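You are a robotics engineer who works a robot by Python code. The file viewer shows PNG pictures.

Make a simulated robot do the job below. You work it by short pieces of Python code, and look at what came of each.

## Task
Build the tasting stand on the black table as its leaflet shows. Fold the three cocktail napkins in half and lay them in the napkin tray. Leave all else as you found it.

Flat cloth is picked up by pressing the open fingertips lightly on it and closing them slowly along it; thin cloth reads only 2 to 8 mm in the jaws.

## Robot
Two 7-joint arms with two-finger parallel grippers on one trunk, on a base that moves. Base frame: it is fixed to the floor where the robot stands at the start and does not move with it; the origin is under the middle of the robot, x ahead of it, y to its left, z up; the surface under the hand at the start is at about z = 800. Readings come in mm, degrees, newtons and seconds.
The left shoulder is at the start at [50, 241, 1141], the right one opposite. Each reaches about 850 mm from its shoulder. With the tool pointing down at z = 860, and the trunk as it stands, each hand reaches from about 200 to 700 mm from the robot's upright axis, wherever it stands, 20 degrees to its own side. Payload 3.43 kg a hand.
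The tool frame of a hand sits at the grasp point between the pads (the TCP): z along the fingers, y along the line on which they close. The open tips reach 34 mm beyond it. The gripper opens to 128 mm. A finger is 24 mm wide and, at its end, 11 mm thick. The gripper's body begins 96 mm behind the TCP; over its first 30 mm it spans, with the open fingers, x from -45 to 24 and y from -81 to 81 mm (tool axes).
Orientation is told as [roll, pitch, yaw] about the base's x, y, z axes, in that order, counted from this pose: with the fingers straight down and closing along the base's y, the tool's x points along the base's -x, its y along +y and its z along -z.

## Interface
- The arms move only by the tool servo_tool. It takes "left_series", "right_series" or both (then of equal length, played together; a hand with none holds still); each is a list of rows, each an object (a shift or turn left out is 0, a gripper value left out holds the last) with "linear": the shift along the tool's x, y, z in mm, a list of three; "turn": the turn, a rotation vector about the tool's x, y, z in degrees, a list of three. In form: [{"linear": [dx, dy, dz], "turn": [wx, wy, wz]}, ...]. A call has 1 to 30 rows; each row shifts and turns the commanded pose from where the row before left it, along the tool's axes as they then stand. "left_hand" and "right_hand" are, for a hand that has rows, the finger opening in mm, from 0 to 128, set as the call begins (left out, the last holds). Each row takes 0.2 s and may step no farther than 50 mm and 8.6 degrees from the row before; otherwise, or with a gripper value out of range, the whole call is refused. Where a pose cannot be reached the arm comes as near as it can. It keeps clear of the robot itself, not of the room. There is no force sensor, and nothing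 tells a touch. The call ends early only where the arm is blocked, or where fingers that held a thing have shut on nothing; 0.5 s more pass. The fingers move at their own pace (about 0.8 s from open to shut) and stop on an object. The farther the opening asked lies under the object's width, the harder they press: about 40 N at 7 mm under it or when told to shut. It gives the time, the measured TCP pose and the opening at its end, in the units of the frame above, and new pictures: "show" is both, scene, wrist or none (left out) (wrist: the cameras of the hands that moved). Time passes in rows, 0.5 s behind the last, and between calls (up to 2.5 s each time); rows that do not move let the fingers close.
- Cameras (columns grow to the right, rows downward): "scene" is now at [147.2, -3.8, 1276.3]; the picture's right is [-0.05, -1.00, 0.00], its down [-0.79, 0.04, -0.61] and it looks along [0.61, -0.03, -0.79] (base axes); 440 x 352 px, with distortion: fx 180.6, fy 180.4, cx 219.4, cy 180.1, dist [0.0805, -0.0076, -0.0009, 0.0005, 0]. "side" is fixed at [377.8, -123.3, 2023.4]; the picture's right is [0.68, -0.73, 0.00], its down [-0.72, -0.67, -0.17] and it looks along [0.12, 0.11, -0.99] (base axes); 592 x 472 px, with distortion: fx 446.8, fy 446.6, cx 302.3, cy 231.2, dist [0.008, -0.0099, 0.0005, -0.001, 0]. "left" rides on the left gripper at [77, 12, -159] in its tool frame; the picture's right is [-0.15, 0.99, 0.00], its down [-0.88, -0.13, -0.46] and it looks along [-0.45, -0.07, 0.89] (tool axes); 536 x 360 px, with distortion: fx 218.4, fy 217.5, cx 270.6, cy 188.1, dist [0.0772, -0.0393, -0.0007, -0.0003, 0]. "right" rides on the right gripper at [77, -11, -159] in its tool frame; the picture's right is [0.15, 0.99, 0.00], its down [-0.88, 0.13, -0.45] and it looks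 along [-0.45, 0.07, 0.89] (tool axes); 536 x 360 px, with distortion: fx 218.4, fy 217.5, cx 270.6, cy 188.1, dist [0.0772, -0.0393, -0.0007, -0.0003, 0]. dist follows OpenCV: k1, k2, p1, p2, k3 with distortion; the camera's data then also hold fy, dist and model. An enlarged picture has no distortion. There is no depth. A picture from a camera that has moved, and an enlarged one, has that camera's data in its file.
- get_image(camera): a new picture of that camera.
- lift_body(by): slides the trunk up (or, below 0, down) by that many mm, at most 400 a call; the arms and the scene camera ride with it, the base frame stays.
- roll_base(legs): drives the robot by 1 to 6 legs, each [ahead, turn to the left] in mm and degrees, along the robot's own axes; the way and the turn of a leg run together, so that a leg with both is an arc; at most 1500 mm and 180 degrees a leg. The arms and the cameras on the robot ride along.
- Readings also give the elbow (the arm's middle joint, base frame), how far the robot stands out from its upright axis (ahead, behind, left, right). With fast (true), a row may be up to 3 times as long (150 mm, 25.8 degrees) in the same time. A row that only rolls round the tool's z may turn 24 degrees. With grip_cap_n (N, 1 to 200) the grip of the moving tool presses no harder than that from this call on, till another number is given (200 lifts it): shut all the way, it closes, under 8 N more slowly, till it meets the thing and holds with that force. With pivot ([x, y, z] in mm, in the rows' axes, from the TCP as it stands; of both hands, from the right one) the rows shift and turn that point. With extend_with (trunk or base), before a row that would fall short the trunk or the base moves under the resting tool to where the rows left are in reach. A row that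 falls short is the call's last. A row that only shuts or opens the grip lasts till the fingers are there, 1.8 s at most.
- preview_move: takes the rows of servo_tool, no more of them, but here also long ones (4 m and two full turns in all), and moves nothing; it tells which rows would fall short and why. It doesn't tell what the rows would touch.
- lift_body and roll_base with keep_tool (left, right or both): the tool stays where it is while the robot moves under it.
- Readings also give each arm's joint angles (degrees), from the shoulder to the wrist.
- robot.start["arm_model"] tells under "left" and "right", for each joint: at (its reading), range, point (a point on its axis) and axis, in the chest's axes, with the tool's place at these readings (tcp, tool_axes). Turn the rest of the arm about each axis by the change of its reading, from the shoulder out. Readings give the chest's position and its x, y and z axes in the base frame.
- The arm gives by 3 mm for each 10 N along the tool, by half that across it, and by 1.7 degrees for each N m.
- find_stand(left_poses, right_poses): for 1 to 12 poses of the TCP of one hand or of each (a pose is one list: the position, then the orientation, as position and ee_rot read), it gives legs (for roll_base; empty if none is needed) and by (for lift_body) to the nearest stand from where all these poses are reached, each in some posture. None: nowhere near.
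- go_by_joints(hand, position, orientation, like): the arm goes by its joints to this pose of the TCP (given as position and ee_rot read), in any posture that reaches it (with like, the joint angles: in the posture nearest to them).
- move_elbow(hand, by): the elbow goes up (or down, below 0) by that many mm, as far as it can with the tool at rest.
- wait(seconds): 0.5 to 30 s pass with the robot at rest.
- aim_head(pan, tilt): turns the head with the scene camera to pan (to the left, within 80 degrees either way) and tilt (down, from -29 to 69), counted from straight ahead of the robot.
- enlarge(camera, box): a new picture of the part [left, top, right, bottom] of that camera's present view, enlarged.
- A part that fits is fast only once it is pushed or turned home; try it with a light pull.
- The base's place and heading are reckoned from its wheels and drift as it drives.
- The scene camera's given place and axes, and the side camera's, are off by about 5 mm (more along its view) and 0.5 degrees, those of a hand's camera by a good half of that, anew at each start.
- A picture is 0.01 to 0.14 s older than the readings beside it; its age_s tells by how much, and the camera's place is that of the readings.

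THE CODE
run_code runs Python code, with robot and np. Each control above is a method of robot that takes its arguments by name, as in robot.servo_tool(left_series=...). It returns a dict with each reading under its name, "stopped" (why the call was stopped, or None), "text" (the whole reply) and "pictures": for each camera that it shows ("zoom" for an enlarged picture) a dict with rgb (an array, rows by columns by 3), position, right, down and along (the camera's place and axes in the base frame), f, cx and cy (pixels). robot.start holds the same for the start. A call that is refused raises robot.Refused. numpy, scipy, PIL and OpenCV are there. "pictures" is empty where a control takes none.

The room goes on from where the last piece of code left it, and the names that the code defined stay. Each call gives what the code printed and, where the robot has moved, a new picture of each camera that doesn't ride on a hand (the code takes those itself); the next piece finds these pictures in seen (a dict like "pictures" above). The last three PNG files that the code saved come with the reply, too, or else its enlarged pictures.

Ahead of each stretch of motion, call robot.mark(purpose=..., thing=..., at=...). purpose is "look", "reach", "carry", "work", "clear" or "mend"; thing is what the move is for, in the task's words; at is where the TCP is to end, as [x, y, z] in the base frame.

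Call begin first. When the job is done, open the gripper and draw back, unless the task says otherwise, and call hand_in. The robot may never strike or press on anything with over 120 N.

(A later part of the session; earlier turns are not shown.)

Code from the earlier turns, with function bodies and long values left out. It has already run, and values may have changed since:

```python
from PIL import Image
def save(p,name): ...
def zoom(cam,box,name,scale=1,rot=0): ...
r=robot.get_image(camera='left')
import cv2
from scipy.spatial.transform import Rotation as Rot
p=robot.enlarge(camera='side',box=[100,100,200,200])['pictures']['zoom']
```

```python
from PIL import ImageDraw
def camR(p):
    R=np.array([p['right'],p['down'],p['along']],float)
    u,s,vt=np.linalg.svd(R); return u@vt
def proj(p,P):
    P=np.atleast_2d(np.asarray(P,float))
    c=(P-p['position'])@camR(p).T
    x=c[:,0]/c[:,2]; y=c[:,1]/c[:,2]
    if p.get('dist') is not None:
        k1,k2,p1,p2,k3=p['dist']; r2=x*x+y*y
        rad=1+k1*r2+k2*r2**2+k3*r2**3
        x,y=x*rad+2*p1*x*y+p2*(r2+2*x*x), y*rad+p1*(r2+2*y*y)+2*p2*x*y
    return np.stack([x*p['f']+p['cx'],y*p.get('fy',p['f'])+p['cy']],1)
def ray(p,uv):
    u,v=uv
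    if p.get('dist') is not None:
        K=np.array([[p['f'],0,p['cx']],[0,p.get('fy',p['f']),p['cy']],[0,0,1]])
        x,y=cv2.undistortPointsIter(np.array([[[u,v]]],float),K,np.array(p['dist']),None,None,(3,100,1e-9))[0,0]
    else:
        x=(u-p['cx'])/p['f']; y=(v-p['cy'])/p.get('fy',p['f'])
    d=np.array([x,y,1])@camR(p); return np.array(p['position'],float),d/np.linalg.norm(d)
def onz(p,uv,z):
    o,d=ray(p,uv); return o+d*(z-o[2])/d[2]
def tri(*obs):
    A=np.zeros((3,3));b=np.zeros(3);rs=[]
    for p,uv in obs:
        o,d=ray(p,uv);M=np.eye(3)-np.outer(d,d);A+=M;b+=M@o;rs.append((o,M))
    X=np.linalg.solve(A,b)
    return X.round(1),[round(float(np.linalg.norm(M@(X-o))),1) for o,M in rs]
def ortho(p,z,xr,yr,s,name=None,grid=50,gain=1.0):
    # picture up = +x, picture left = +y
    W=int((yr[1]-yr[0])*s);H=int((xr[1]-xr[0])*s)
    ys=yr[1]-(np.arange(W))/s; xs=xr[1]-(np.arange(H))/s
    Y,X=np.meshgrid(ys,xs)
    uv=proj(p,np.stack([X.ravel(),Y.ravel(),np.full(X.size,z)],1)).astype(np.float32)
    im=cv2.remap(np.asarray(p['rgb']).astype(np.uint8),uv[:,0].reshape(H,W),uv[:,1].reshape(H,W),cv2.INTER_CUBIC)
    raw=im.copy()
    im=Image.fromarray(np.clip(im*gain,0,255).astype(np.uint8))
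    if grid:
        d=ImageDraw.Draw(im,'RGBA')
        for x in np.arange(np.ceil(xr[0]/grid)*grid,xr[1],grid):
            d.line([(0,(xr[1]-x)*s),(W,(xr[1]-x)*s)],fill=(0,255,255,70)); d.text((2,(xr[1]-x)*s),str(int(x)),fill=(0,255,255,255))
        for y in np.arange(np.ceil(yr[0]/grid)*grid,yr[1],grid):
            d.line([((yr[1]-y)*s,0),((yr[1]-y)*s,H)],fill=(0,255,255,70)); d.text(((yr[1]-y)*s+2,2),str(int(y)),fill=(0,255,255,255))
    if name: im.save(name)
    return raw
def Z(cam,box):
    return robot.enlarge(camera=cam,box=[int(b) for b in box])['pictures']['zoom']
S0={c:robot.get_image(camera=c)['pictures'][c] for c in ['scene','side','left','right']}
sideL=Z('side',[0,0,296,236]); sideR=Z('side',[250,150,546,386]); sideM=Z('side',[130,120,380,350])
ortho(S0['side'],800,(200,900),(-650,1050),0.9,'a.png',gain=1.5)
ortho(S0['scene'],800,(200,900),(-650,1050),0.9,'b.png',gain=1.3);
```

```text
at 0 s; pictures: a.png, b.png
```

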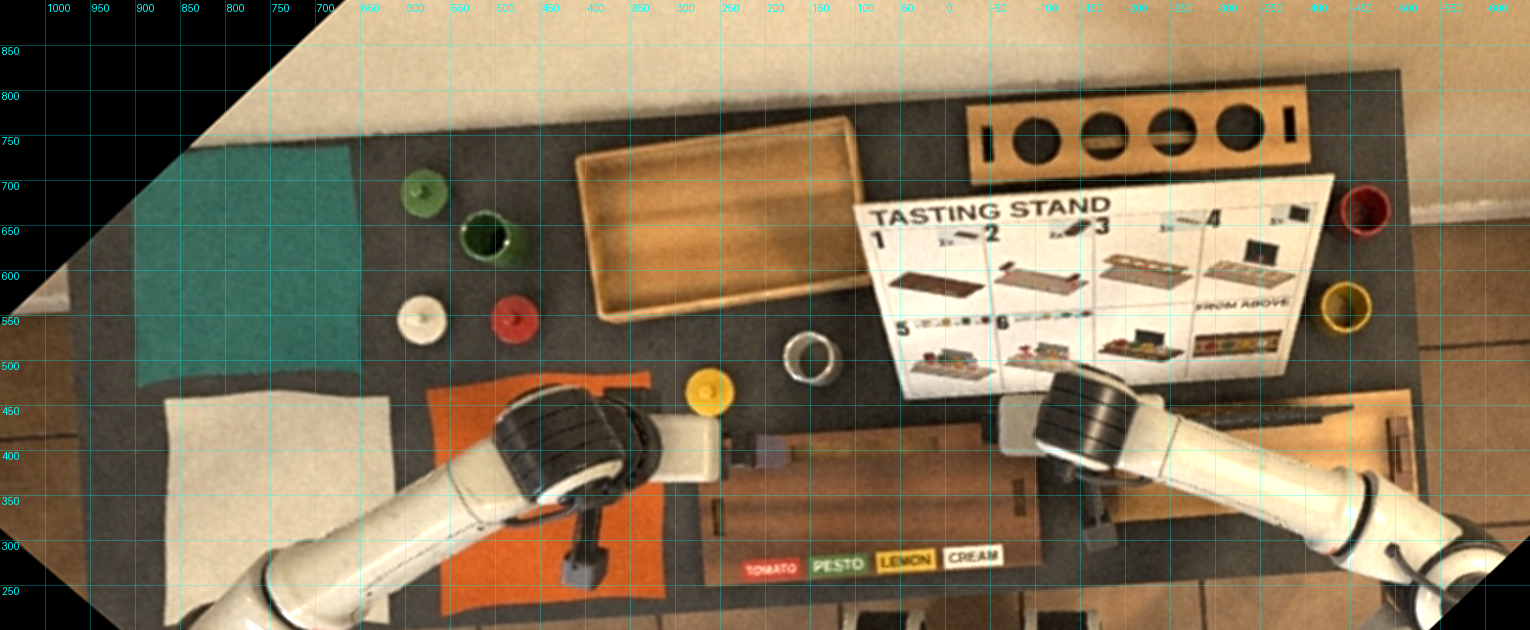

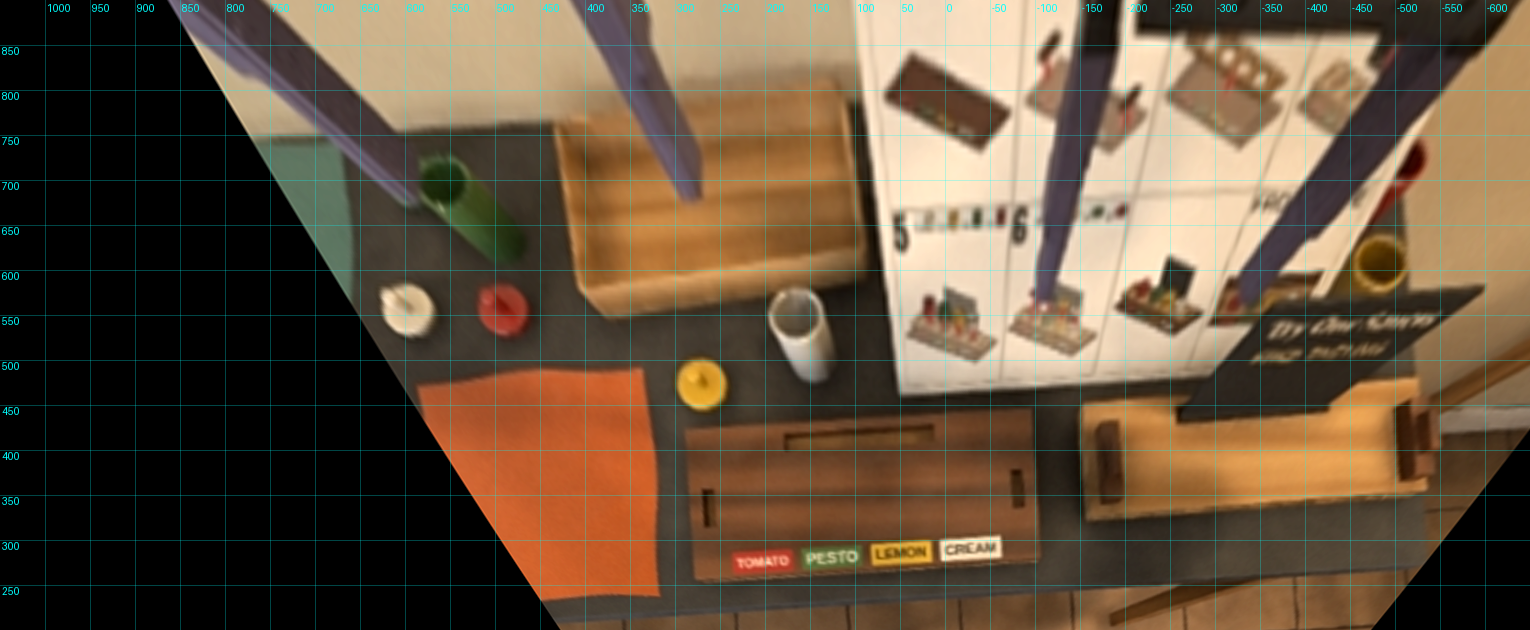

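```python
def U(p,uv,scale=1,rot=0):
    H,W=p['rgb'].shape[:2]
    u=(uv[0]+0.5)/scale-0.5; v=(uv[1]+0.5)/scale-0.5
    if rot==180: u=W-1-u; v=H-1-v
    return (p,(u,v))
scB=Z('scene',[85,170,265,290]); scA=Z('scene',[255,145,425,255]); scC=Z('scene',[0,120,200,300])
rB=Z('right',[190,30,380,170]); rA=Z('right',[0,20,150,170])
sdA=Z('side',[0,0,296,236]); sdB=Z('side',[330,150,530,360]); sdC=Z('side',[280,290,460,450])
L=S0['left']
print('base BR',tri(U(scB,(973,244),2.5),U(rB,(471,117),2,180),U(L,(796,398),2,180)))
for a,b in zip([(941,372),(970,369),(989,459),(959,462)],[(351,322),(394,325),(369,480),(324,477)]):
    print('slotR',tri(U(scB,a,2.5),U(rB,b,2,180)))
for a,b in zip([(941,372),(970,369),(989,459),(959,462)],[(97,45),(116,62),(58,133),(37,116)]):
    print('slotR side',tri(U(scB,a,2.5),U(sdC,b,2)))
print('base BL',tri(U(scB,(167,321),2.5),U(L,(442,470),2,180)))
print('base FL',tri(U(scB,(65,704),2.5),U(L,(463,673),2,180)))
print('base FR',tri(U(scB,(1051,588),2.5),U(L,(885,568),2,180)))
print('holder BL',tri(U(scA,(55,409),2.5),U(rB,(644,127),2,180)))
print('holder FL',tri(U(scA,(134,682),2.5),U(rB,(618,558),2,180)))
print('holder FR',tri(U(scA,(1034,567),2.5),U(rA,(1053,740),2.5,180),U(sdC,(818,797),2)))
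print('holder BR',tri(U(scA,(838,325),2.5),U(rA,(855,236),2.5,180),U(sdC,(980,571),2)))
print('sign TR',tri(U(scA,(873,169),2.5),U(rA,(1036,152),2.5,180),U(sdC,(840,508),2)))
print('sign TL',tri(U(scA,(438,212),2.5),U(rA,(140,91),2.5,180)))
print('post2 tenon',tri(U(scA,(998,470),2.5),U(rA,(1055,590),2.5,180)))
print('post2 body',tri(U(scA,(1026,526),2.5),U(rA,(1068,694),2.5,180)))
print('post1 body',tri(U(scA,(222,626),2.5),U(rB,(736,524),2,180)))
print('post1 body',tri(U(scA,(156,440),2.5),U(rB,(741,217),2,180)))
print('leaflet TL',tri((S0['scene'],(186,85)),U(sdB,(74,116),2)))
print('orange BR',tri(U(scC,(500,353),2.5),U(sdA,(850,679),2)))
print('orange BL',tri(U(scC,(78,398),2.5),U(sdA,(589,473),2),U(L,(128,465),2,180)))
print('orange FR',tri(U(scC,(362,798),2.5),U(sdA,(611,948),2),U(L,(405,704),2,180)))
print('wcup top',tri(U(scC,(783,272),2.5),U(sdA,(1047,829),2),U(L,(561,354),2,180)))
print('gcup top',tri(U(scC,(299,145),2.5),U(sdA,(823,368),2)))
print('ycup top',tri(U(scA,(623,136),2.5),U(sdC,(993,301),2)))
print('ylid knob',tri(U(scC,(586,357),2.5),U(sdA,(891,757),2),U(L,(451,411),2,180)))
print('rlid knob',tri(U(scC,(285,269),2.5),U(sdA,(755,476),2)))
print('wlid knob',tri(U(scC,(121,273),2.5),U(sdA,(655,384),2)))
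print('tray FL',tri(U(scC,(441,254),2.5),U(sdA,(858,569),2)))
print('tray BL',tri(U(scC,(488,85),2.5),U(sdA,(1004,378),2)))
```

```text
base BR (array([437. , -93.9, 818.7]), [2.8, 2.3, 1.5])
slotR (array([373.1, -69.9, 812. ]), [1.6, 1.6])
slotR (array([374. , -82.9, 812. ]), [1.7, 1.7])
slotR (array([332.4, -85.3, 811.7]), [1.8, 1.8])
slotR (array([331.4, -72.5, 812.1]), [1.7, 1.7])
slotR side (array([368.9, -73.4, 815.9]), [3.2, 3.2])
slotR side (array([369.1, -85.4, 817.5]), [2.5, 2.5])
slotR side (array([328.6, -88.2, 815.1]), [2.4, 2.4])
slotR side (array([327.7, -75.8, 815.5]), [2.8, 2.8])
base BL (array([412.6, 273.9, 820.5]), [3.2, 3.2])
base FL (array([254.5, 265.1, 817.9]), [2.9, 2.9])
base FR (array([ 277.7, -103.8,  816.6]), [2.1, 2.1])
holder BL (array([ 445.5, -149.2,  809.9]), [1.2, 1.2])
holder FL (array([ 323.9, -156.7,  806.5]), [0.4, 0.4])
holder FR (array([ 349.2, -521.8,  810.5]), [1.8, 1.8, 2.0])
holder BR (array([ 468.1, -511.1,  813.1]), [1.6, 1.2, 2.4])
sign TR (array([ 438.9, -412.3,  950.4]), [1.3, 1.2, 2.4])
sign TL (array([ 430.1, -253.7,  947.6]), [0.2, 0.2])
post2 tenon (array([ 379.6, -504.2,  838.5]), [0.7, 0.7])
post2 body (array([ 358.4, -505.8,  832.1]), [1.0, 1.0])
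post1 body (array([ 336.5, -187.3,  826.2]), [1.1, 1.1])
post1 body (array([ 416.9, -181.6,  828. ]), [1.4, 1.4])
leaflet TL (array([ 608.5,   53.3, 1064.3]), [1.3, 1.3])
orange BR (array([484.9, 326.9, 808.6]), [2.2, 2.2])
orange BL (array([466.6, 572.8, 808.7]), [3.4, 1.9, 3.7])
orange FR (array([238.5, 313.2, 801.2]), [2.8, 2.4, 3.2])
wcup top (array([499.4, 140.3, 860.6]), [2.4, 3.9, 3.3])
gcup top (array([625.9, 480.3, 861.2]), [2.3, 2.3])
ycup top (array([ 552.7, -430.9,  853.2]), [1.6, 1.6])
ylid knob (array([464.8, 258.3, 832.5]), [3.6, 2.3, 4.1])
rlid knob (array([542.6, 472.5, 830.1]), [1.3, 1.3])
wlid knob (array([542. , 572.5, 832.8]), [1.3, 1.3])
tray FL (array([541.9, 367.5, 839.9]), [2.2, 2.2])
tray BL (array([713.2, 394.5, 838.1]), [3.3, 3.3])
at 0 s; pictures: 037_zoom.png, 038_zoom.png, 039_zoom.png
```

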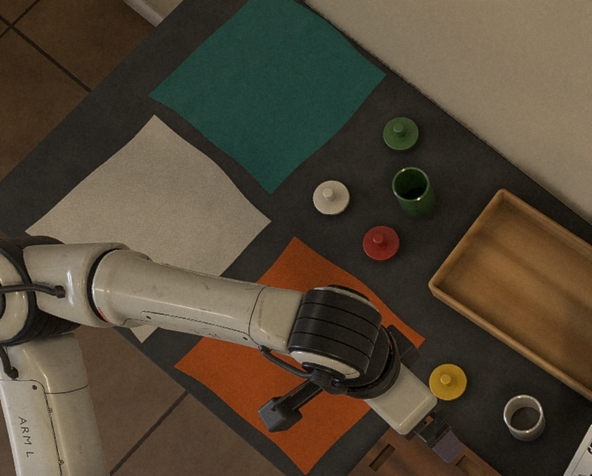

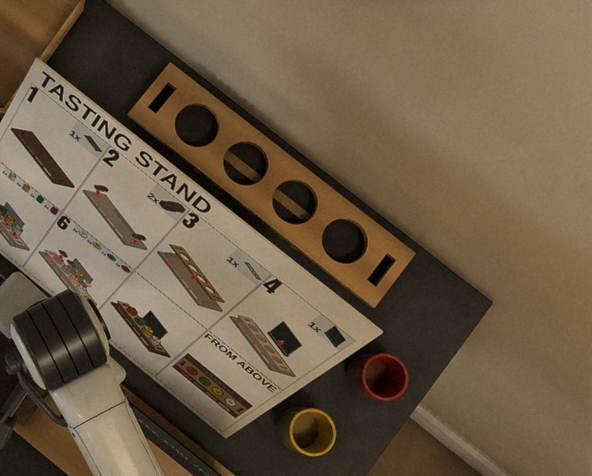

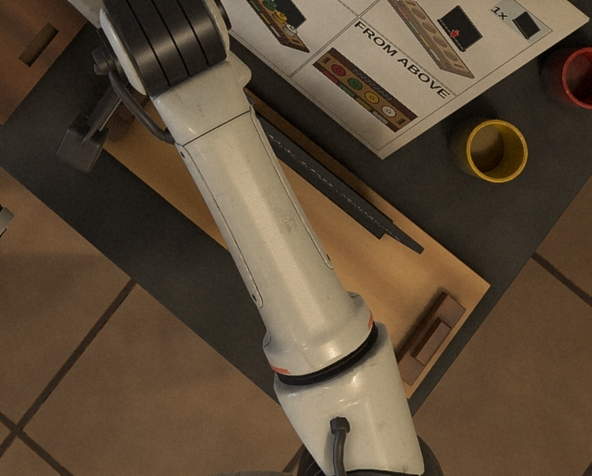

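```python
print('baseboard bottom scene',onz(*U(scA,(985,433),2.5),0),onz(*U(scA,(1098,424),2.5),0))
print('baseboard bottom side',onz(*U(sdB,(822,835),2),0),onz(*U(sdB,(960,950),2),0), onz(*U(sdA,(312,52),2),0), onz(*U(sdA,(247,2),2),0))
print('baseboard bottom rightcam',onz(*U(rA,(1045,153),2.5,180),0),onz(*U(rA,(1335,173),2.5,180),0))
print('table back edge',onz(*U(sdB,(985,604),2),802),onz(*U(sdB,(212,2),2),802),onz(*U(sdA,(600,0),2),802))
for uv in [(340,124),(831,507),(750,614),(256,230)]: print('shelf',onz(*U(sdB,uv,2),828))
for uv in [(74,116),(766,662)]: print('leaflet top',onz(*U(sdB,uv,2),1064))
print('leaflet bottom',onz(*U(sdB,(451,877),2),802))
zoom('side',[350,170,430,240],'a.png',2)
zoom('side',[410,220,490,290],'b.png',2)
zoom('side',[0,260,300,472],'c.png',2);
```

```text
baseboard bottom scene [  874.07201964 -1482.4977357      0.        ] [  879.56162943 -1622.96616272     0.        ]
baseboard bottom side [ 830.86105034 -779.74450807    0.        ] [ 837.96875217 -945.92842411    0.        ] [ 673.17659939 1690.1372232     0.        ] [ 664.04696968 1801.44801794    0.        ]
baseboard bottom rightcam [  865.43251503 -1515.93212735     0.        ] [  882.4390206  -1776.54026041     0.        ]
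table back edge [ 822.98637804 -504.95920481  802.        ] [785.77113504  87.14319277 802.        ] [734.79909838 844.50293201 802.        ]
shelf [772.79571178 -26.81244209 828.        ]
shelf [ 795.96941156 -394.64494706  828.        ]
shelf [ 714.66895701 -399.92434825  828.        ]
shelf [688.29126333 -33.84958625 828.        ]
leaflet top [ 608.57858118   52.07725919 1064.        ]
leaflet top [ 636.04526654 -365.09261954 1064.        ]
leaflet bottom [ 483.79102667 -376.04622878  802.        ]
at 0 s; pictures: a.png, b.png, c.png
```

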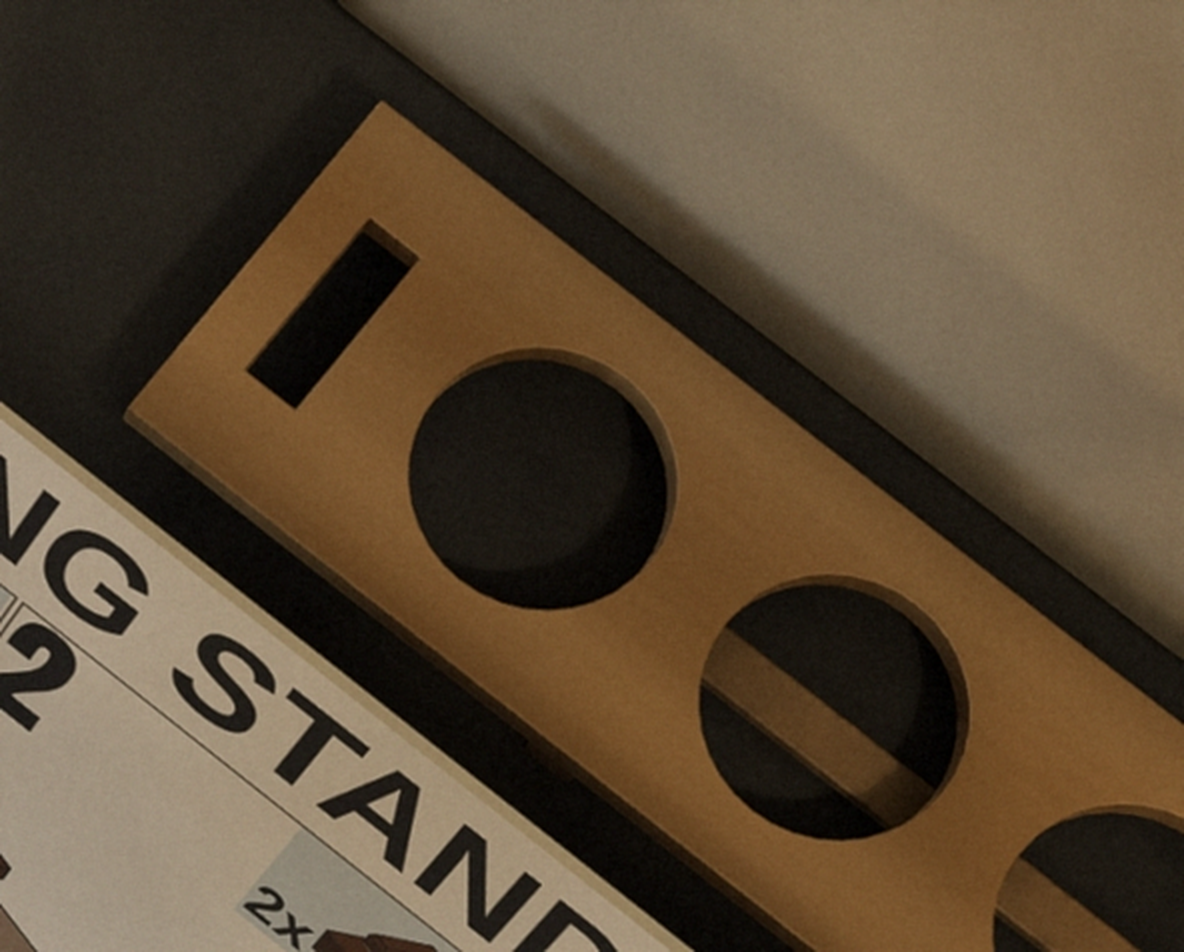

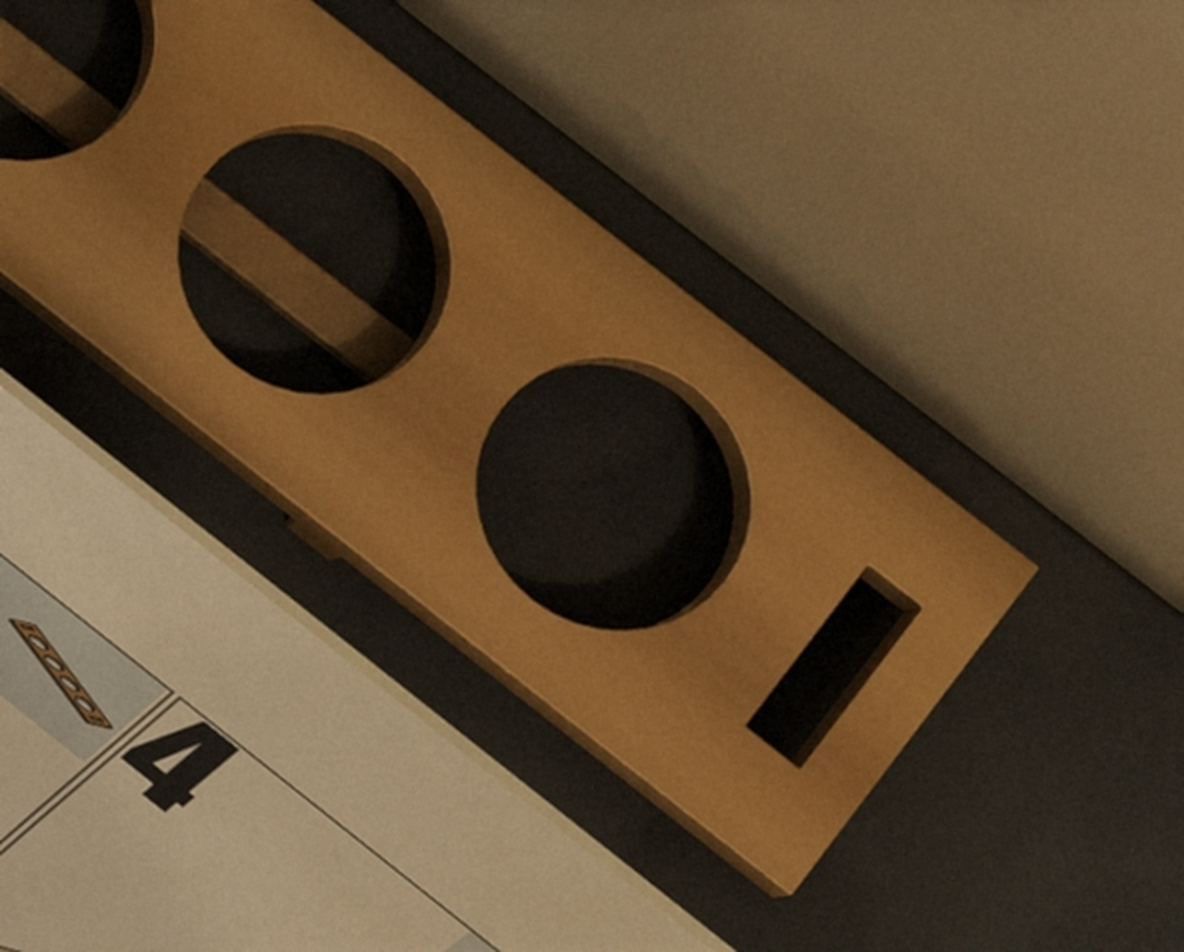

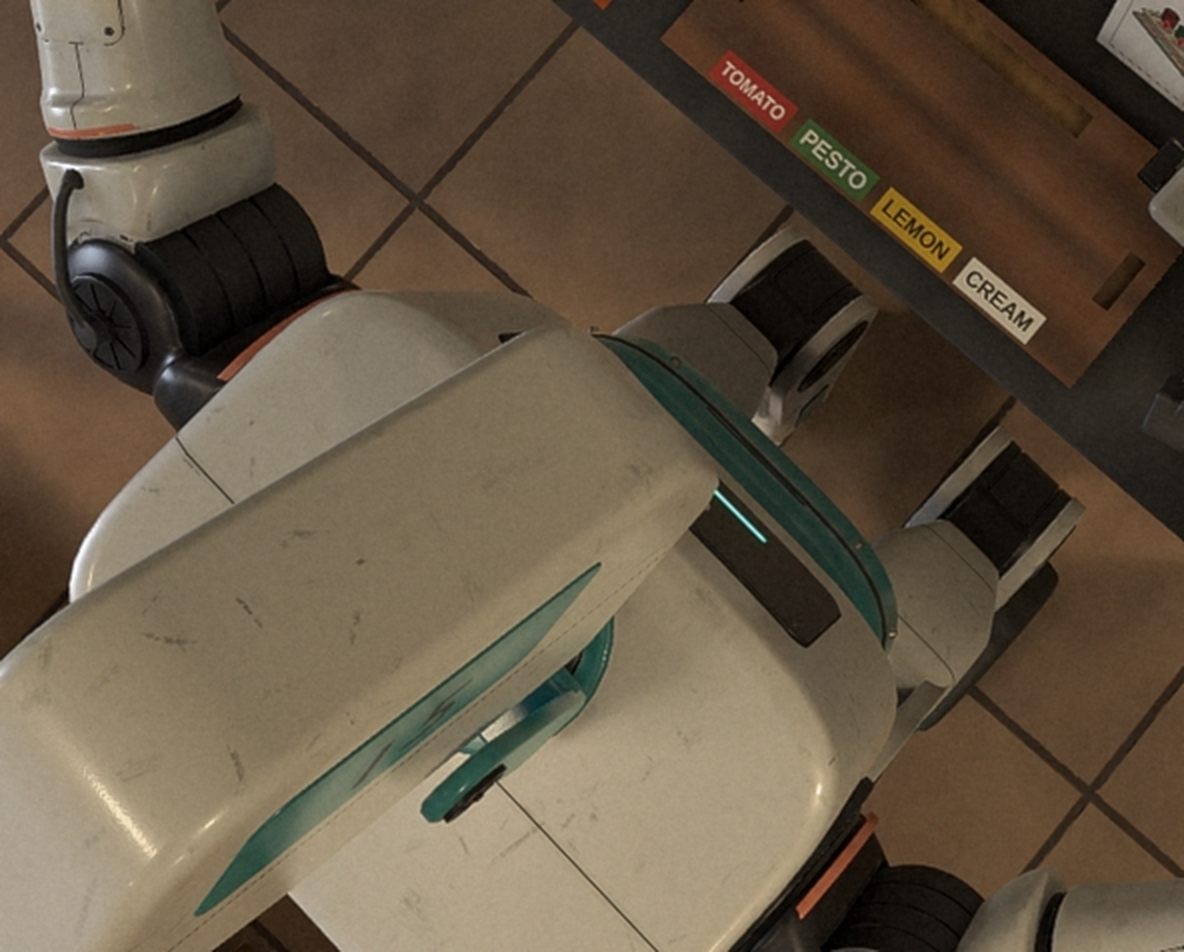

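```python
import time
t=time.time()
zoom('right',[0,42,90,118],'a.png',2,180)
print(time.time()-t)
zoom('scene',[365,175,425,228],'b.png',2.5)
zoom('left',[60,100,150,160],'c.png',2,180);
```

```text
0.49785661697387695
at 0 s; pictures: a.png, b.png, c.png
```

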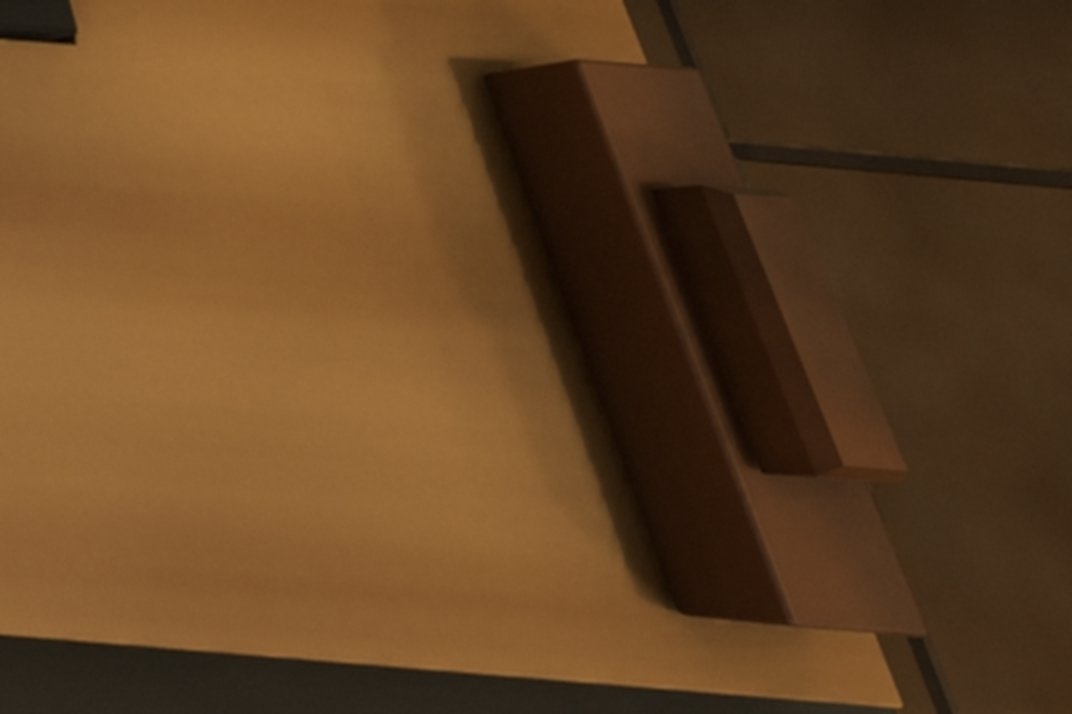

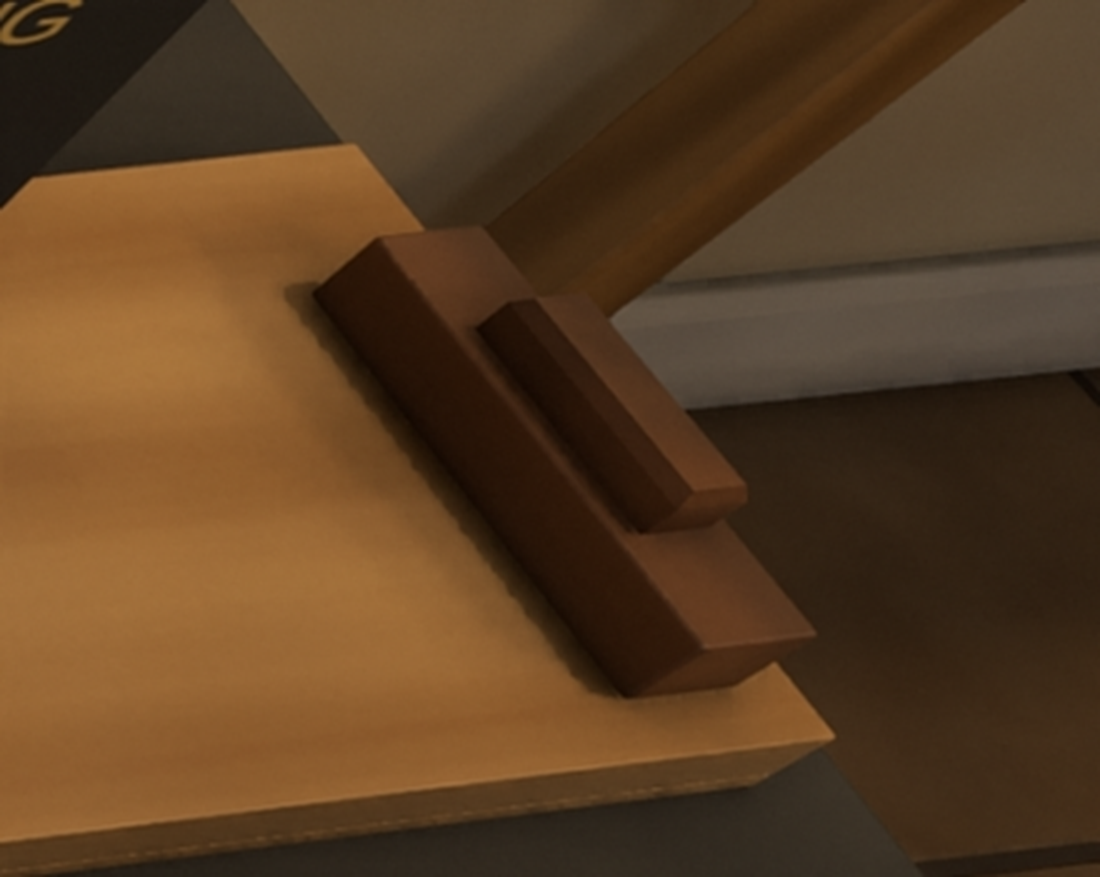

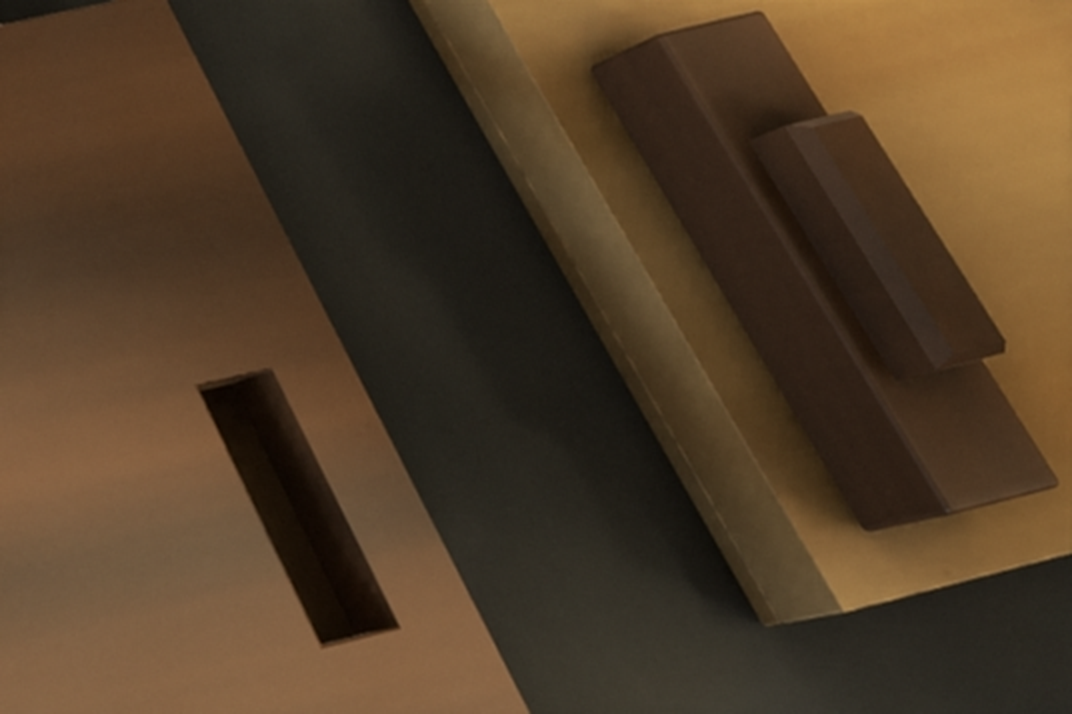

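```python
from scipy.optimize import least_squares
from scipy import ndimage as ndi
CORR={c:np.zeros(6) for c in ['scene','side','left','right']}
def C(p):
    # corrected copy of a picture's camera data
    q=dict(p); c=CORR[p['cam']]; R=camR(p)
    q['position']=np.array(p['position'])+c[:3]@R
    R2=Rot.from_rotvec(np.radians(c[3:])).as_matrix().T@R
    q['right'],q['down'],q['along']=R2
    return q
def snap(cam):
    p=robot.get_image(camera=cam)['pictures'][cam]; p['cam']=cam; return p
def big(cam,pts=None,box=None,k=6,margin=6):
    p=snap(cam); H,W=p['rgb'].shape[:2]
    if box is None:
        uv=proj(C(p),pts); box=[uv[:,0].min()-margin,uv[:,1].min()-margin,uv[:,0].max()+margin,uv[:,1].max()+margin]
    box=[max(0,box[0]),max(0,box[1]),min(W,box[2]),min(H,box[3])]
    tw,th=W/k,H/k
    nx=max(1,int(np.ceil((box[2]-box[0])/(tw*0.9)))); ny=max(1,int(np.ceil((box[3]-box[1])/(th*0.9))))
    R=camR(p); f=p['f']*k
    bd=[(u,v) for u in np.linspace(box[0],box[2],5) for v in np.linspace(box[1],box[3],5)]
    n=np.array([R@ray(p,b)[1] for b in bd]); n=n[:,:2]/n[:,2:]
    x0,y0=n.min(0); x1,y1=n.max(0)
    Wb,Hb=int((x1-x0)*f),int((y1-y0)*f); cx,cy=-x0*f,-y0*f
    acc=np.zeros((Hb,Wb,3),np.float32); wt=np.zeros((Hb,Wb),np.float32)
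    for i in range(nx):
        for j in range(ny):
            uc=box[0]+(i+.5)*(box[2]-box[0])/nx; vc=box[1]+(j+.5)*(box[3]-box[1])/ny
            uc=np.clip(uc,tw/2,W-tw/2); vc=np.clip(vc,th/2,H-th/2)
            z=Z(cam,[round(uc-tw/2),round(vc-th/2),round(uc+tw/2),round(vc+th/2)])
            s=f/z['f']; M=np.array([[s,0,cx-s*z['cx']],[0,s,cy-s*z['cy']]])
            h,w=z['rgb'].shape[:2]
            m=np.minimum(np.minimum.outer(np.minimum(np.arange(h),np.arange(h)[::-1]),np.minimum(np.arange(w),np.arange(w)[::-1])),30).astype(np.float32)
            a=cv2.warpAffine(z['rgb'].astype(np.float32),M,(Wb,Hb),flags=cv2.INTER_CUBIC,borderMode=cv2.BORDER_REPLICATE); m=cv2.warpAffine(m,M,(Wb,Hb))
            acc+=a*m[...,None]; wt+=m
    rgb=np.clip(acc/np.maximum(wt,1e-6)[...,None],0,255).astype(np.uint8)
    return dict(rgb=rgb,position=p['position'],right=p['right'],down=p['down'],along=p['along'],f=f,cx=cx,cy=cy,cam=cam)
def boxpts(xr,yr,zr): return np.array([(x,y,z) for x in xr for y in yr for z in zr],float)
t=time.time()
B0={}
for c in ['scene','left','right','side']:
    B0[c]=big(c,boxpts((245,480),(-200,290),(815,)),k=5 if c!='side' else 6)
    print(c,B0[c]['rgb'].shape,time.time()-t)
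ims=[ortho(B0[c],815,(240,460),(-200,290),2.2,None) for c in ['scene','left','right','side']]
Image.fromarray(np.vstack(ims[:2])).save('a.png');Image.fromarray(np.vstack(ims[2:])).save('b.png')
```

```text
scene (525, 1122, 3) 1.994267225265503
left (928, 1508, 3) 6.704575538635254
right (1051, 1614, 3) 12.927432775497437
side (1196, 1214, 3) 17.338892698287964
at 0 s; pictures: a.png, b.png
```

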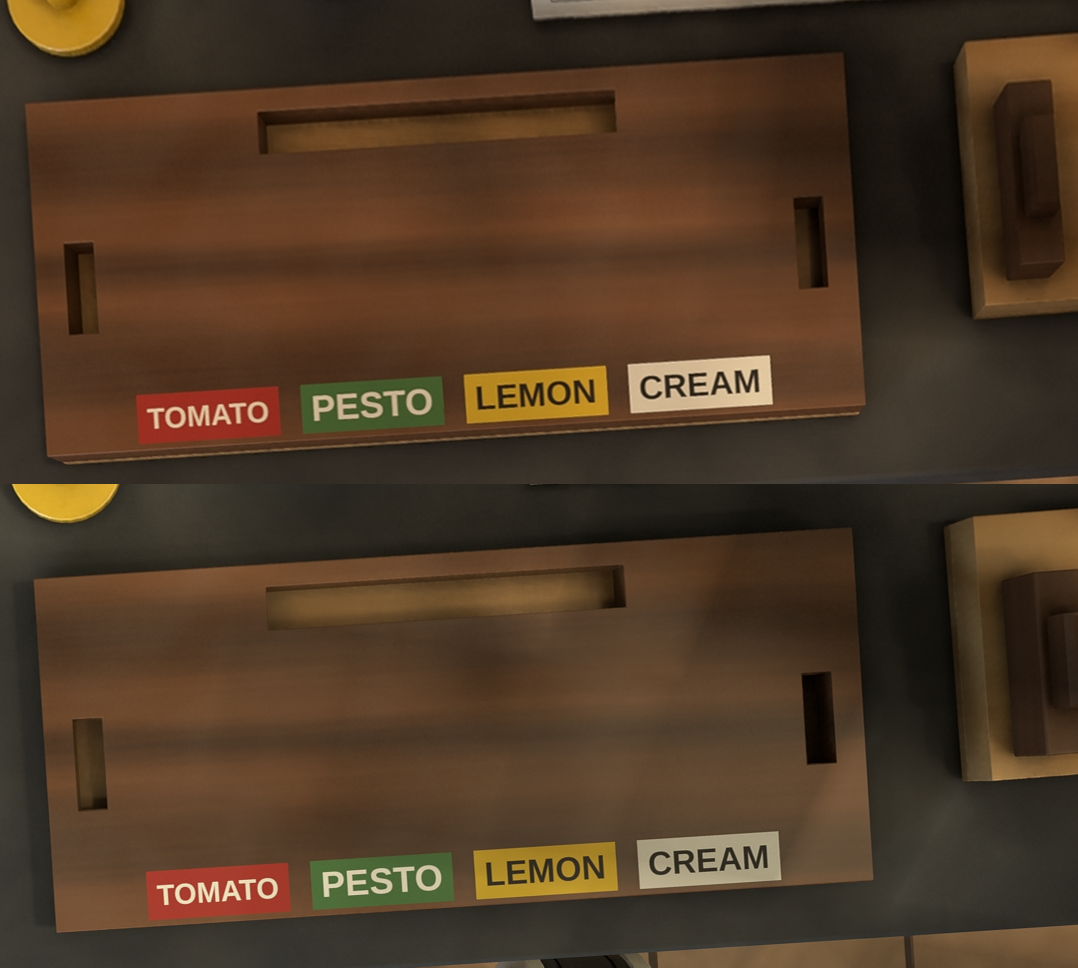

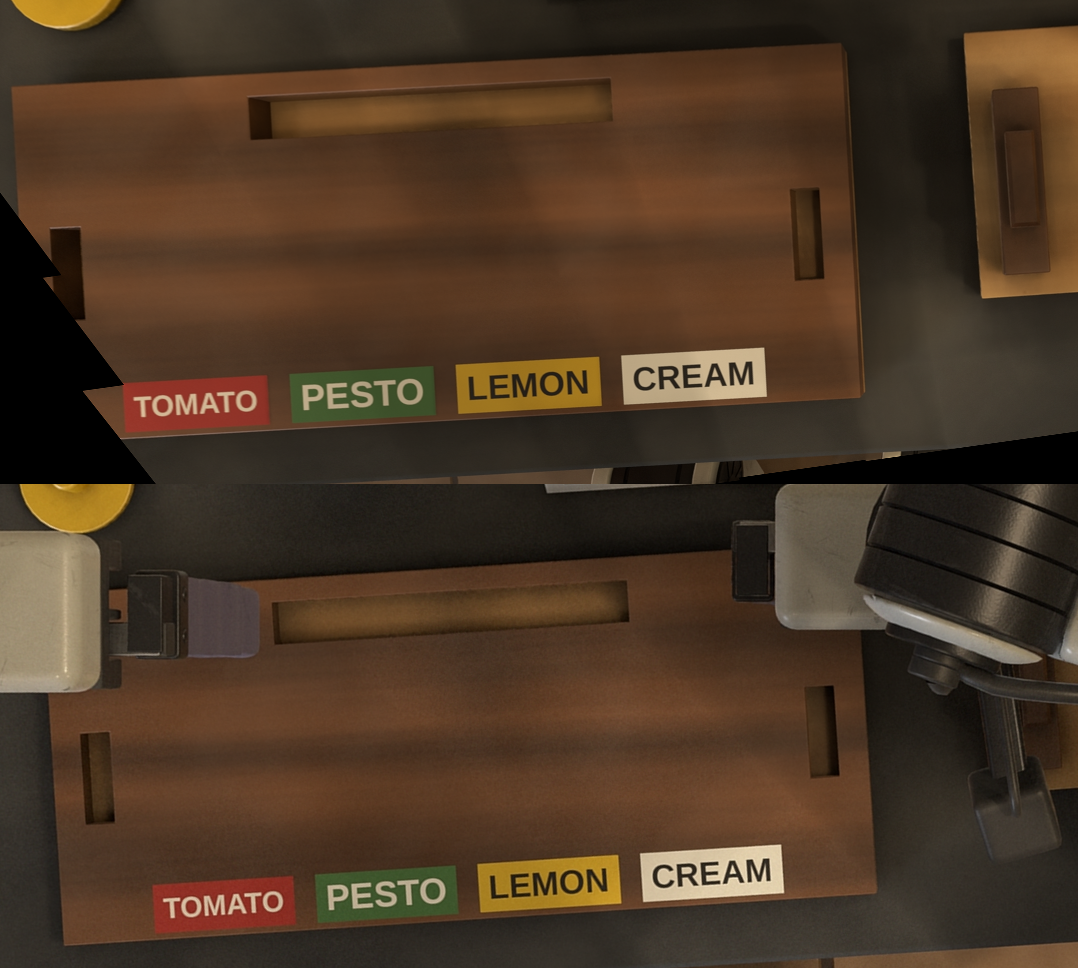

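```python
def edge(p,a,b,k=4,frac=(0.12,0.88),sig=1.0):
    key='_f%.1f'%sig
    if key not in p: p[key]=cv2.GaussianBlur(np.sqrt(p['rgb'].astype(np.float32)+4),(0,0),sig)
    im=p[key]
    a=np.array(a,float);b=np.array(b,float);d=b-a;Ln=np.linalg.norm(d);d/=Ln;n=np.array([-d[1],d[0]])
    ts=np.linspace(frac[0],frac[1],max(6,min(120,int(Ln*(frac[1]-frac[0])/1.5))))*Ln
    ss=np.arange(-k-1,k+1.01,0.25)
    best=None
    P=a+ts[:,None,None]*d+ss[None,:,None]*n
    v=np.stack([ndi.map_coordinates(im[...,c],[P[...,1],P[...,0]],order=1,mode='nearest') for c in range(3)],-1)
    g=ndi.gaussian_filter1d(v,2,axis=1,order=1)
    tm=ts.mean(); half=(ts[-1]-ts[0])/2
    offs=np.arange(-k,k+.01,0.1); res=[]
    for sl in np.arange(-min(k,3),min(k,3)+.01,0.1):
        idx=(offs[None,:]+sl*((ts-tm)/half)[:,None]-ss[0])/0.25
        i0=np.clip(np.floor(idx).astype(int),0,len(ss)-2); fr=np.clip(idx-i0,0,1)[...,None]
        rr=np.arange(len(ts))[:,None]
        gg=g[rr,i0]*(1-fr)+g[rr,i0+1]*fr
        sc=0.5*np.linalg.norm(gg.mean(0),axis=1)+0.5*np.linalg.norm(gg,axis=2).mean(0); j=sc.argmax(); res.append((sc[j],offs[j],sl))
    sc,o,sl=max(res)
    A=a+ts[0]*d+(o-sl)*n; Bq=a+ts[-1]*d+(o+sl)*n
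    return A,Bq,sc
def inter(l1,l2):
    h=lambda v:np.array([v[0],v[1],1.])
    x=np.cross(np.cross(h(l1[0]),h(l1[1])),np.cross(h(l2[0]),h(l2[1]))); return x[:2]/x[2]
def quad(p,uv,k=4):
    ls=[edge(p,uv[i],uv[(i+1)%4],k) for i in range(4)]
    return np.array([inter(ls[i-1],ls[i]) for i in range(4)])
TH=np.radians(3.55)
def Rz(a): return np.array([[np.cos(a),-np.sin(a),0],[np.sin(a),np.cos(a),0],[0,0,1]])
def o2w(px,z=815,xr1=460,yr1=290,s=2.2): return np.array([xr1-px[1]/s,yr1-px[0]/s,z])
# corners in the scene ortho (TL,TR,BR,BL)
QS={'slotL':[(64,243),(94,241),(99,333),(69,335)],'slotR':[(793,198),(823,196),(829,287),(799,289)],'slotS':[(257,112),(614,90),(617,132),(259,154)],
'tom':[(136,395),(278,386),(281,435),(139,444)],'pes':[(300,385),(442,376),(445,425),(303,434)],'lem':[(464,375),(606,366),(609,415),(467,424)],'cre':[(628,364),(770,355),(773,404),(631,413)]}
anch={'scene':([(64,243),(823,196),(773,404),(136,395)]),'left':[(72,719-484),(831,672-484),(781,880-484),(146,872-484)],'right':[(50,228),(819,188),(767,397),(123,383)],'side':[(80,733-484),(833,686-484),(784,894-484),(152,885-484)]}
OBS=[]
outs=[]
for c in anch:
    Hm=cv2.getPerspectiveTransform(np.float32(anch['scene']),np.float32(anch[c]))
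    im=Image.fromarray(B0[c]['rgb']); d=ImageDraw.Draw(im)
    for n,q in QS.items():
        if c=='right' and n in('slotL','tom'): continue
        qq=cv2.perspectiveTransform(np.float32([q]),Hm)[0]
        uv=proj(B0[c],[o2w(x) for x in qq]); uv2=quad(B0[c],uv,2.5)
        for i in range(4): OBS.append((B0[c],uv2[i],n+str(i),0.5))
        d.polygon([tuple(x) for x in uv2],outline=(0,255,255))
    outs.append(im)
outs[1].save('a.png');outs[2].save('b.png')
def nrm(p,uv): return ((uv[0]-p['cx'])/p['f'],(uv[1]-p['cy'])/p['f'])
# free points picked by hand earlier
def addp(name,*obs,s=1.0):
    for p,uv in obs: OBS.append((p,np.array(uv),name,s))
for p,c in [(scA,'scene'),(scB,'scene'),(scC,'scene'),(rA,'right'),(rB,'right'),(sdA,'side'),(sdB,'side'),(sdC,'side'),(L,'left')]: p['cam']=c
S0['scene']['cam']='scene'
addp('hFR',U(scA,(1034,567),2.5),U(rA,(1053,740),2.5,180),U(sdC,(818,797),2))
addp('hBR',U(scA,(838,325),2.5),U(rA,(855,236),2.5,180),U(sdC,(980,571),2))
addp('sgTR',U(scA,(873,169),2.5),U(rA,(1036,152),2.5,180),U(sdC,(840,508),2))
addp('oBR',U(scC,(500,353),2.5),U(sdA,(850,679),2))
addp('oBL',U(scC,(78,398),2.5),U(sdA,(589,473),2),U(L,(128,465),2,180))
addp('oFR',U(scC,(362,798),2.5),U(sdA,(611,948),2),U(L,(405,704),2,180))
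addp('wcup',U(scC,(783,272),2.5),U(sdA,(1047,829),2),U(L,(561,354),2,180))
addp('gcup',U(scC,(299,145),2.5),U(sdA,(823,368),2))
addp('ycup',U(scA,(623,136),2.5),U(sdC,(993,301),2))
addp('yknob',U(scC,(586,357),2.5),U(sdA,(891,757),2),U(L,(451,411),2,180))
addp('rknob',U(scC,(285,269),2.5),U(sdA,(755,476),2))
addp('wknob',U(scC,(121,273),2.5),U(sdA,(655,384),2))
addp('leafTL',(S0['scene'],(186,85)),U(sdB,(74,116),2))
PT={}
def BA(verbose=True,shot_t=0.4,shot_r=0.05):
    names=sorted({o[2] for o in OBS}); cams=list(CORR)
    for n in names:
        if n not in PT: PT[n]=tri(*[(C(o[0]),o[1]) for o in OBS if o[2]==n])[0]
    ni={n:i for i,n in enumerate(names)}
    keyf=lambda p:(p['cam'],)+tuple(np.round(np.r_[p['position'],p['along']*100],0))
    shots=sorted({keyf(o[0]) for o in OBS}); si={s:i for i,s in enumerate(shots)}
    oc=np.array([cams.index(o[0]['cam']) for o in OBS]); op=np.array([ni[o[2]] for o in OBS]); os_=np.array([si[keyf(o[0])] for o in OBS])
    Rs=np.array([camR(o[0]) for o in OBS]); Ps=np.array([o[0]['position'] for o in OBS])
    nn=np.array([camR(o[0])@ray(o[0],o[1])[1] for o in OBS]); nn=nn[:,:2]/nn[:,2:]
    w=np.array([o[0]['f']/o[3] for o in OBS])
    flat=[ni[n] for n in names if n[:-1] in QS]
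    pri=np.array([[5,5,7,.5,.5,.5]]*2+[[2.5,2.5,3.5,.3,.3,.3]]*2)
    def f(x):
        cc=x[:24].reshape(4,6); zb=x[24]; sh=x[25:25+6*len(shots)].reshape(-1,6); X=x[25+6*len(shots):].reshape(-1,3)
        tot=cc[oc]+sh[os_]
        c=np.einsum('nij,nj->ni',Rs,X[op]-Ps)-tot[:,:3]
        c=Rot.from_rotvec(np.radians(tot[:,3:])).inv().apply(c)
        r=(c[:,:2]/c[:,2:]-nn)*w[:,None]
        r=r/np.sqrt(np.sqrt(1+(r/2)**2))
        return np.r_[r.ravel(),(cc/pri).ravel(),(X[flat,2]-zb)/0.15,(sh/np.array([shot_t]*3+[shot_r]*3)).ravel()]
    x0=np.r_[np.array([CORR[c] for c in cams]).ravel(),815,np.zeros(6*len(shots)),np.array([PT[n] for n in names]).ravel()]
    s=least_squares(f,x0,method='lm',max_nfev=20000)
    for i,c in enumerate(cams): CORR[c]=s.x[6*i:6*i+6]
    X=s.x[25+6*len(shots):].reshape(-1,3)
    for n in names: PT[n]=X[ni[n]]
    cov=np.linalg.pinv(s.jac.T@s.jac); sd=np.sqrt(np.diag(cov))
    if verbose:
        r=s.fun[:2*len(OBS)].reshape(-1,2)
        print('rms',np.sqrt((r**2).mean()).round(2),'zb',s.x[24].round(2),'+-',sd[24].round(2))
        for i,c in enumerate(cams): print(c,CORR[c].round(2),sd[6*i:6*i+6].round(2))
        print('bad',[(OBS[i][0]['cam'],OBS[i][2],r[i].round(1)) for i in np.where(np.abs(r).max(1)>2.5)[0]])
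        print('shots max',np.abs(s.x[25:25+6*len(shots)].reshape(-1,6)).max(0).round(2))
    return s
def rect(n):
    q=np.array([PT[n+str(i)] for i in range(4)]); c=q.mean(0)
    ex=(q[0]+q[1]-q[2]-q[3])/2; ey=(q[0]+q[3]-q[1]-q[2])/2
    return c.round(2),np.linalg.norm(ex).round(2),np.linalg.norm(ey).round(2),np.degrees(np.arctan2(ex[1],ex[0])).round(2),np.degrees(np.arctan2(-ey[0],ey[1])).round(2)
BA()
for n in QS: print(n,rect(n))
for n in PT:
    if n[:-1] not in QS: print(n,PT[n].round(1))
```

```text
rms 0.47 zb 820.36 +- 3.72
scene [ 2.34 -1.33  2.59  0.44  0.04  0.14] [1.8  2.14 2.34 0.14 0.14 0.15]
side [-1.95  1.8  -0.25  0.39  0.2   0.17] [3.53 3.44 5.32 0.17 0.17 0.18]
left [ 0.75  0.57  0.36 -0.05 -0.23  0.07] [2.06 1.84 2.29 0.15 0.12 0.17]
right [-0.03 -0.42 -0.44 -0.12 -0.19 -0.48] [1.96 1.78 2.35 0.1  0.11 0.16]
bad [('left', 'slotR0', array([1.9, 3.5]))]
shots max [0.02 0.01 0.01 0.   0.01 0.01]
slotL (array([333.81, 247.95, 820.34]), np.float64(40.99), np.float64(13.33), np.float64(3.54), np.float64(3.51))
slotR (array([353.74, -80.15, 820.34]), np.float64(40.96), np.float64(13.19), np.float64(3.48), np.float64(3.76))
slotS (array([408.43,  87.9 , 820.34]), np.float64(18.92), np.float64(161.23), np.float64(3.49), np.float64(3.44))
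tom (array([276.48, 190.55, 820.37]), np.float64(22.0), np.float64(63.96), np.float64(3.47), np.float64(3.48))
pes (array([280.94, 116.95, 820.37]), np.float64(21.98), np.float64(63.83), np.float64(3.51), np.float64(3.51))
lem (array([285.4 ,  43.35, 820.37]), np.float64(22.08), np.float64(63.95), np.float64(3.61), np.float64(3.48))
cre (array([289.88, -30.25, 820.36]), np.float64(22.09), np.float64(63.97), np.float64(3.49), np.float64(3.48))
gcup [635.3 482.2 861.6]
hBR [ 469.9 -507.2  820.2]
hFR [ 352.  -516.4  818.5]
leafTL [ 613.2   53.4 1066.8]
oBL [474.8 577.4 804.3]
oBR [493.8 329.  806.6]
oFR [244.  313.4 801.7]
rknob [552.3 475.4 828.5]
sgTR [ 440.4 -409.7  954.9]
wcup [504.1 139.7 861.5]
wknob [552.2 576.3 831. ]
ycup [ 555.1 -428.4  858.8]
yknob [470.8 259.2 830.9]
at 0 s; pictures: a.png, b.png
```

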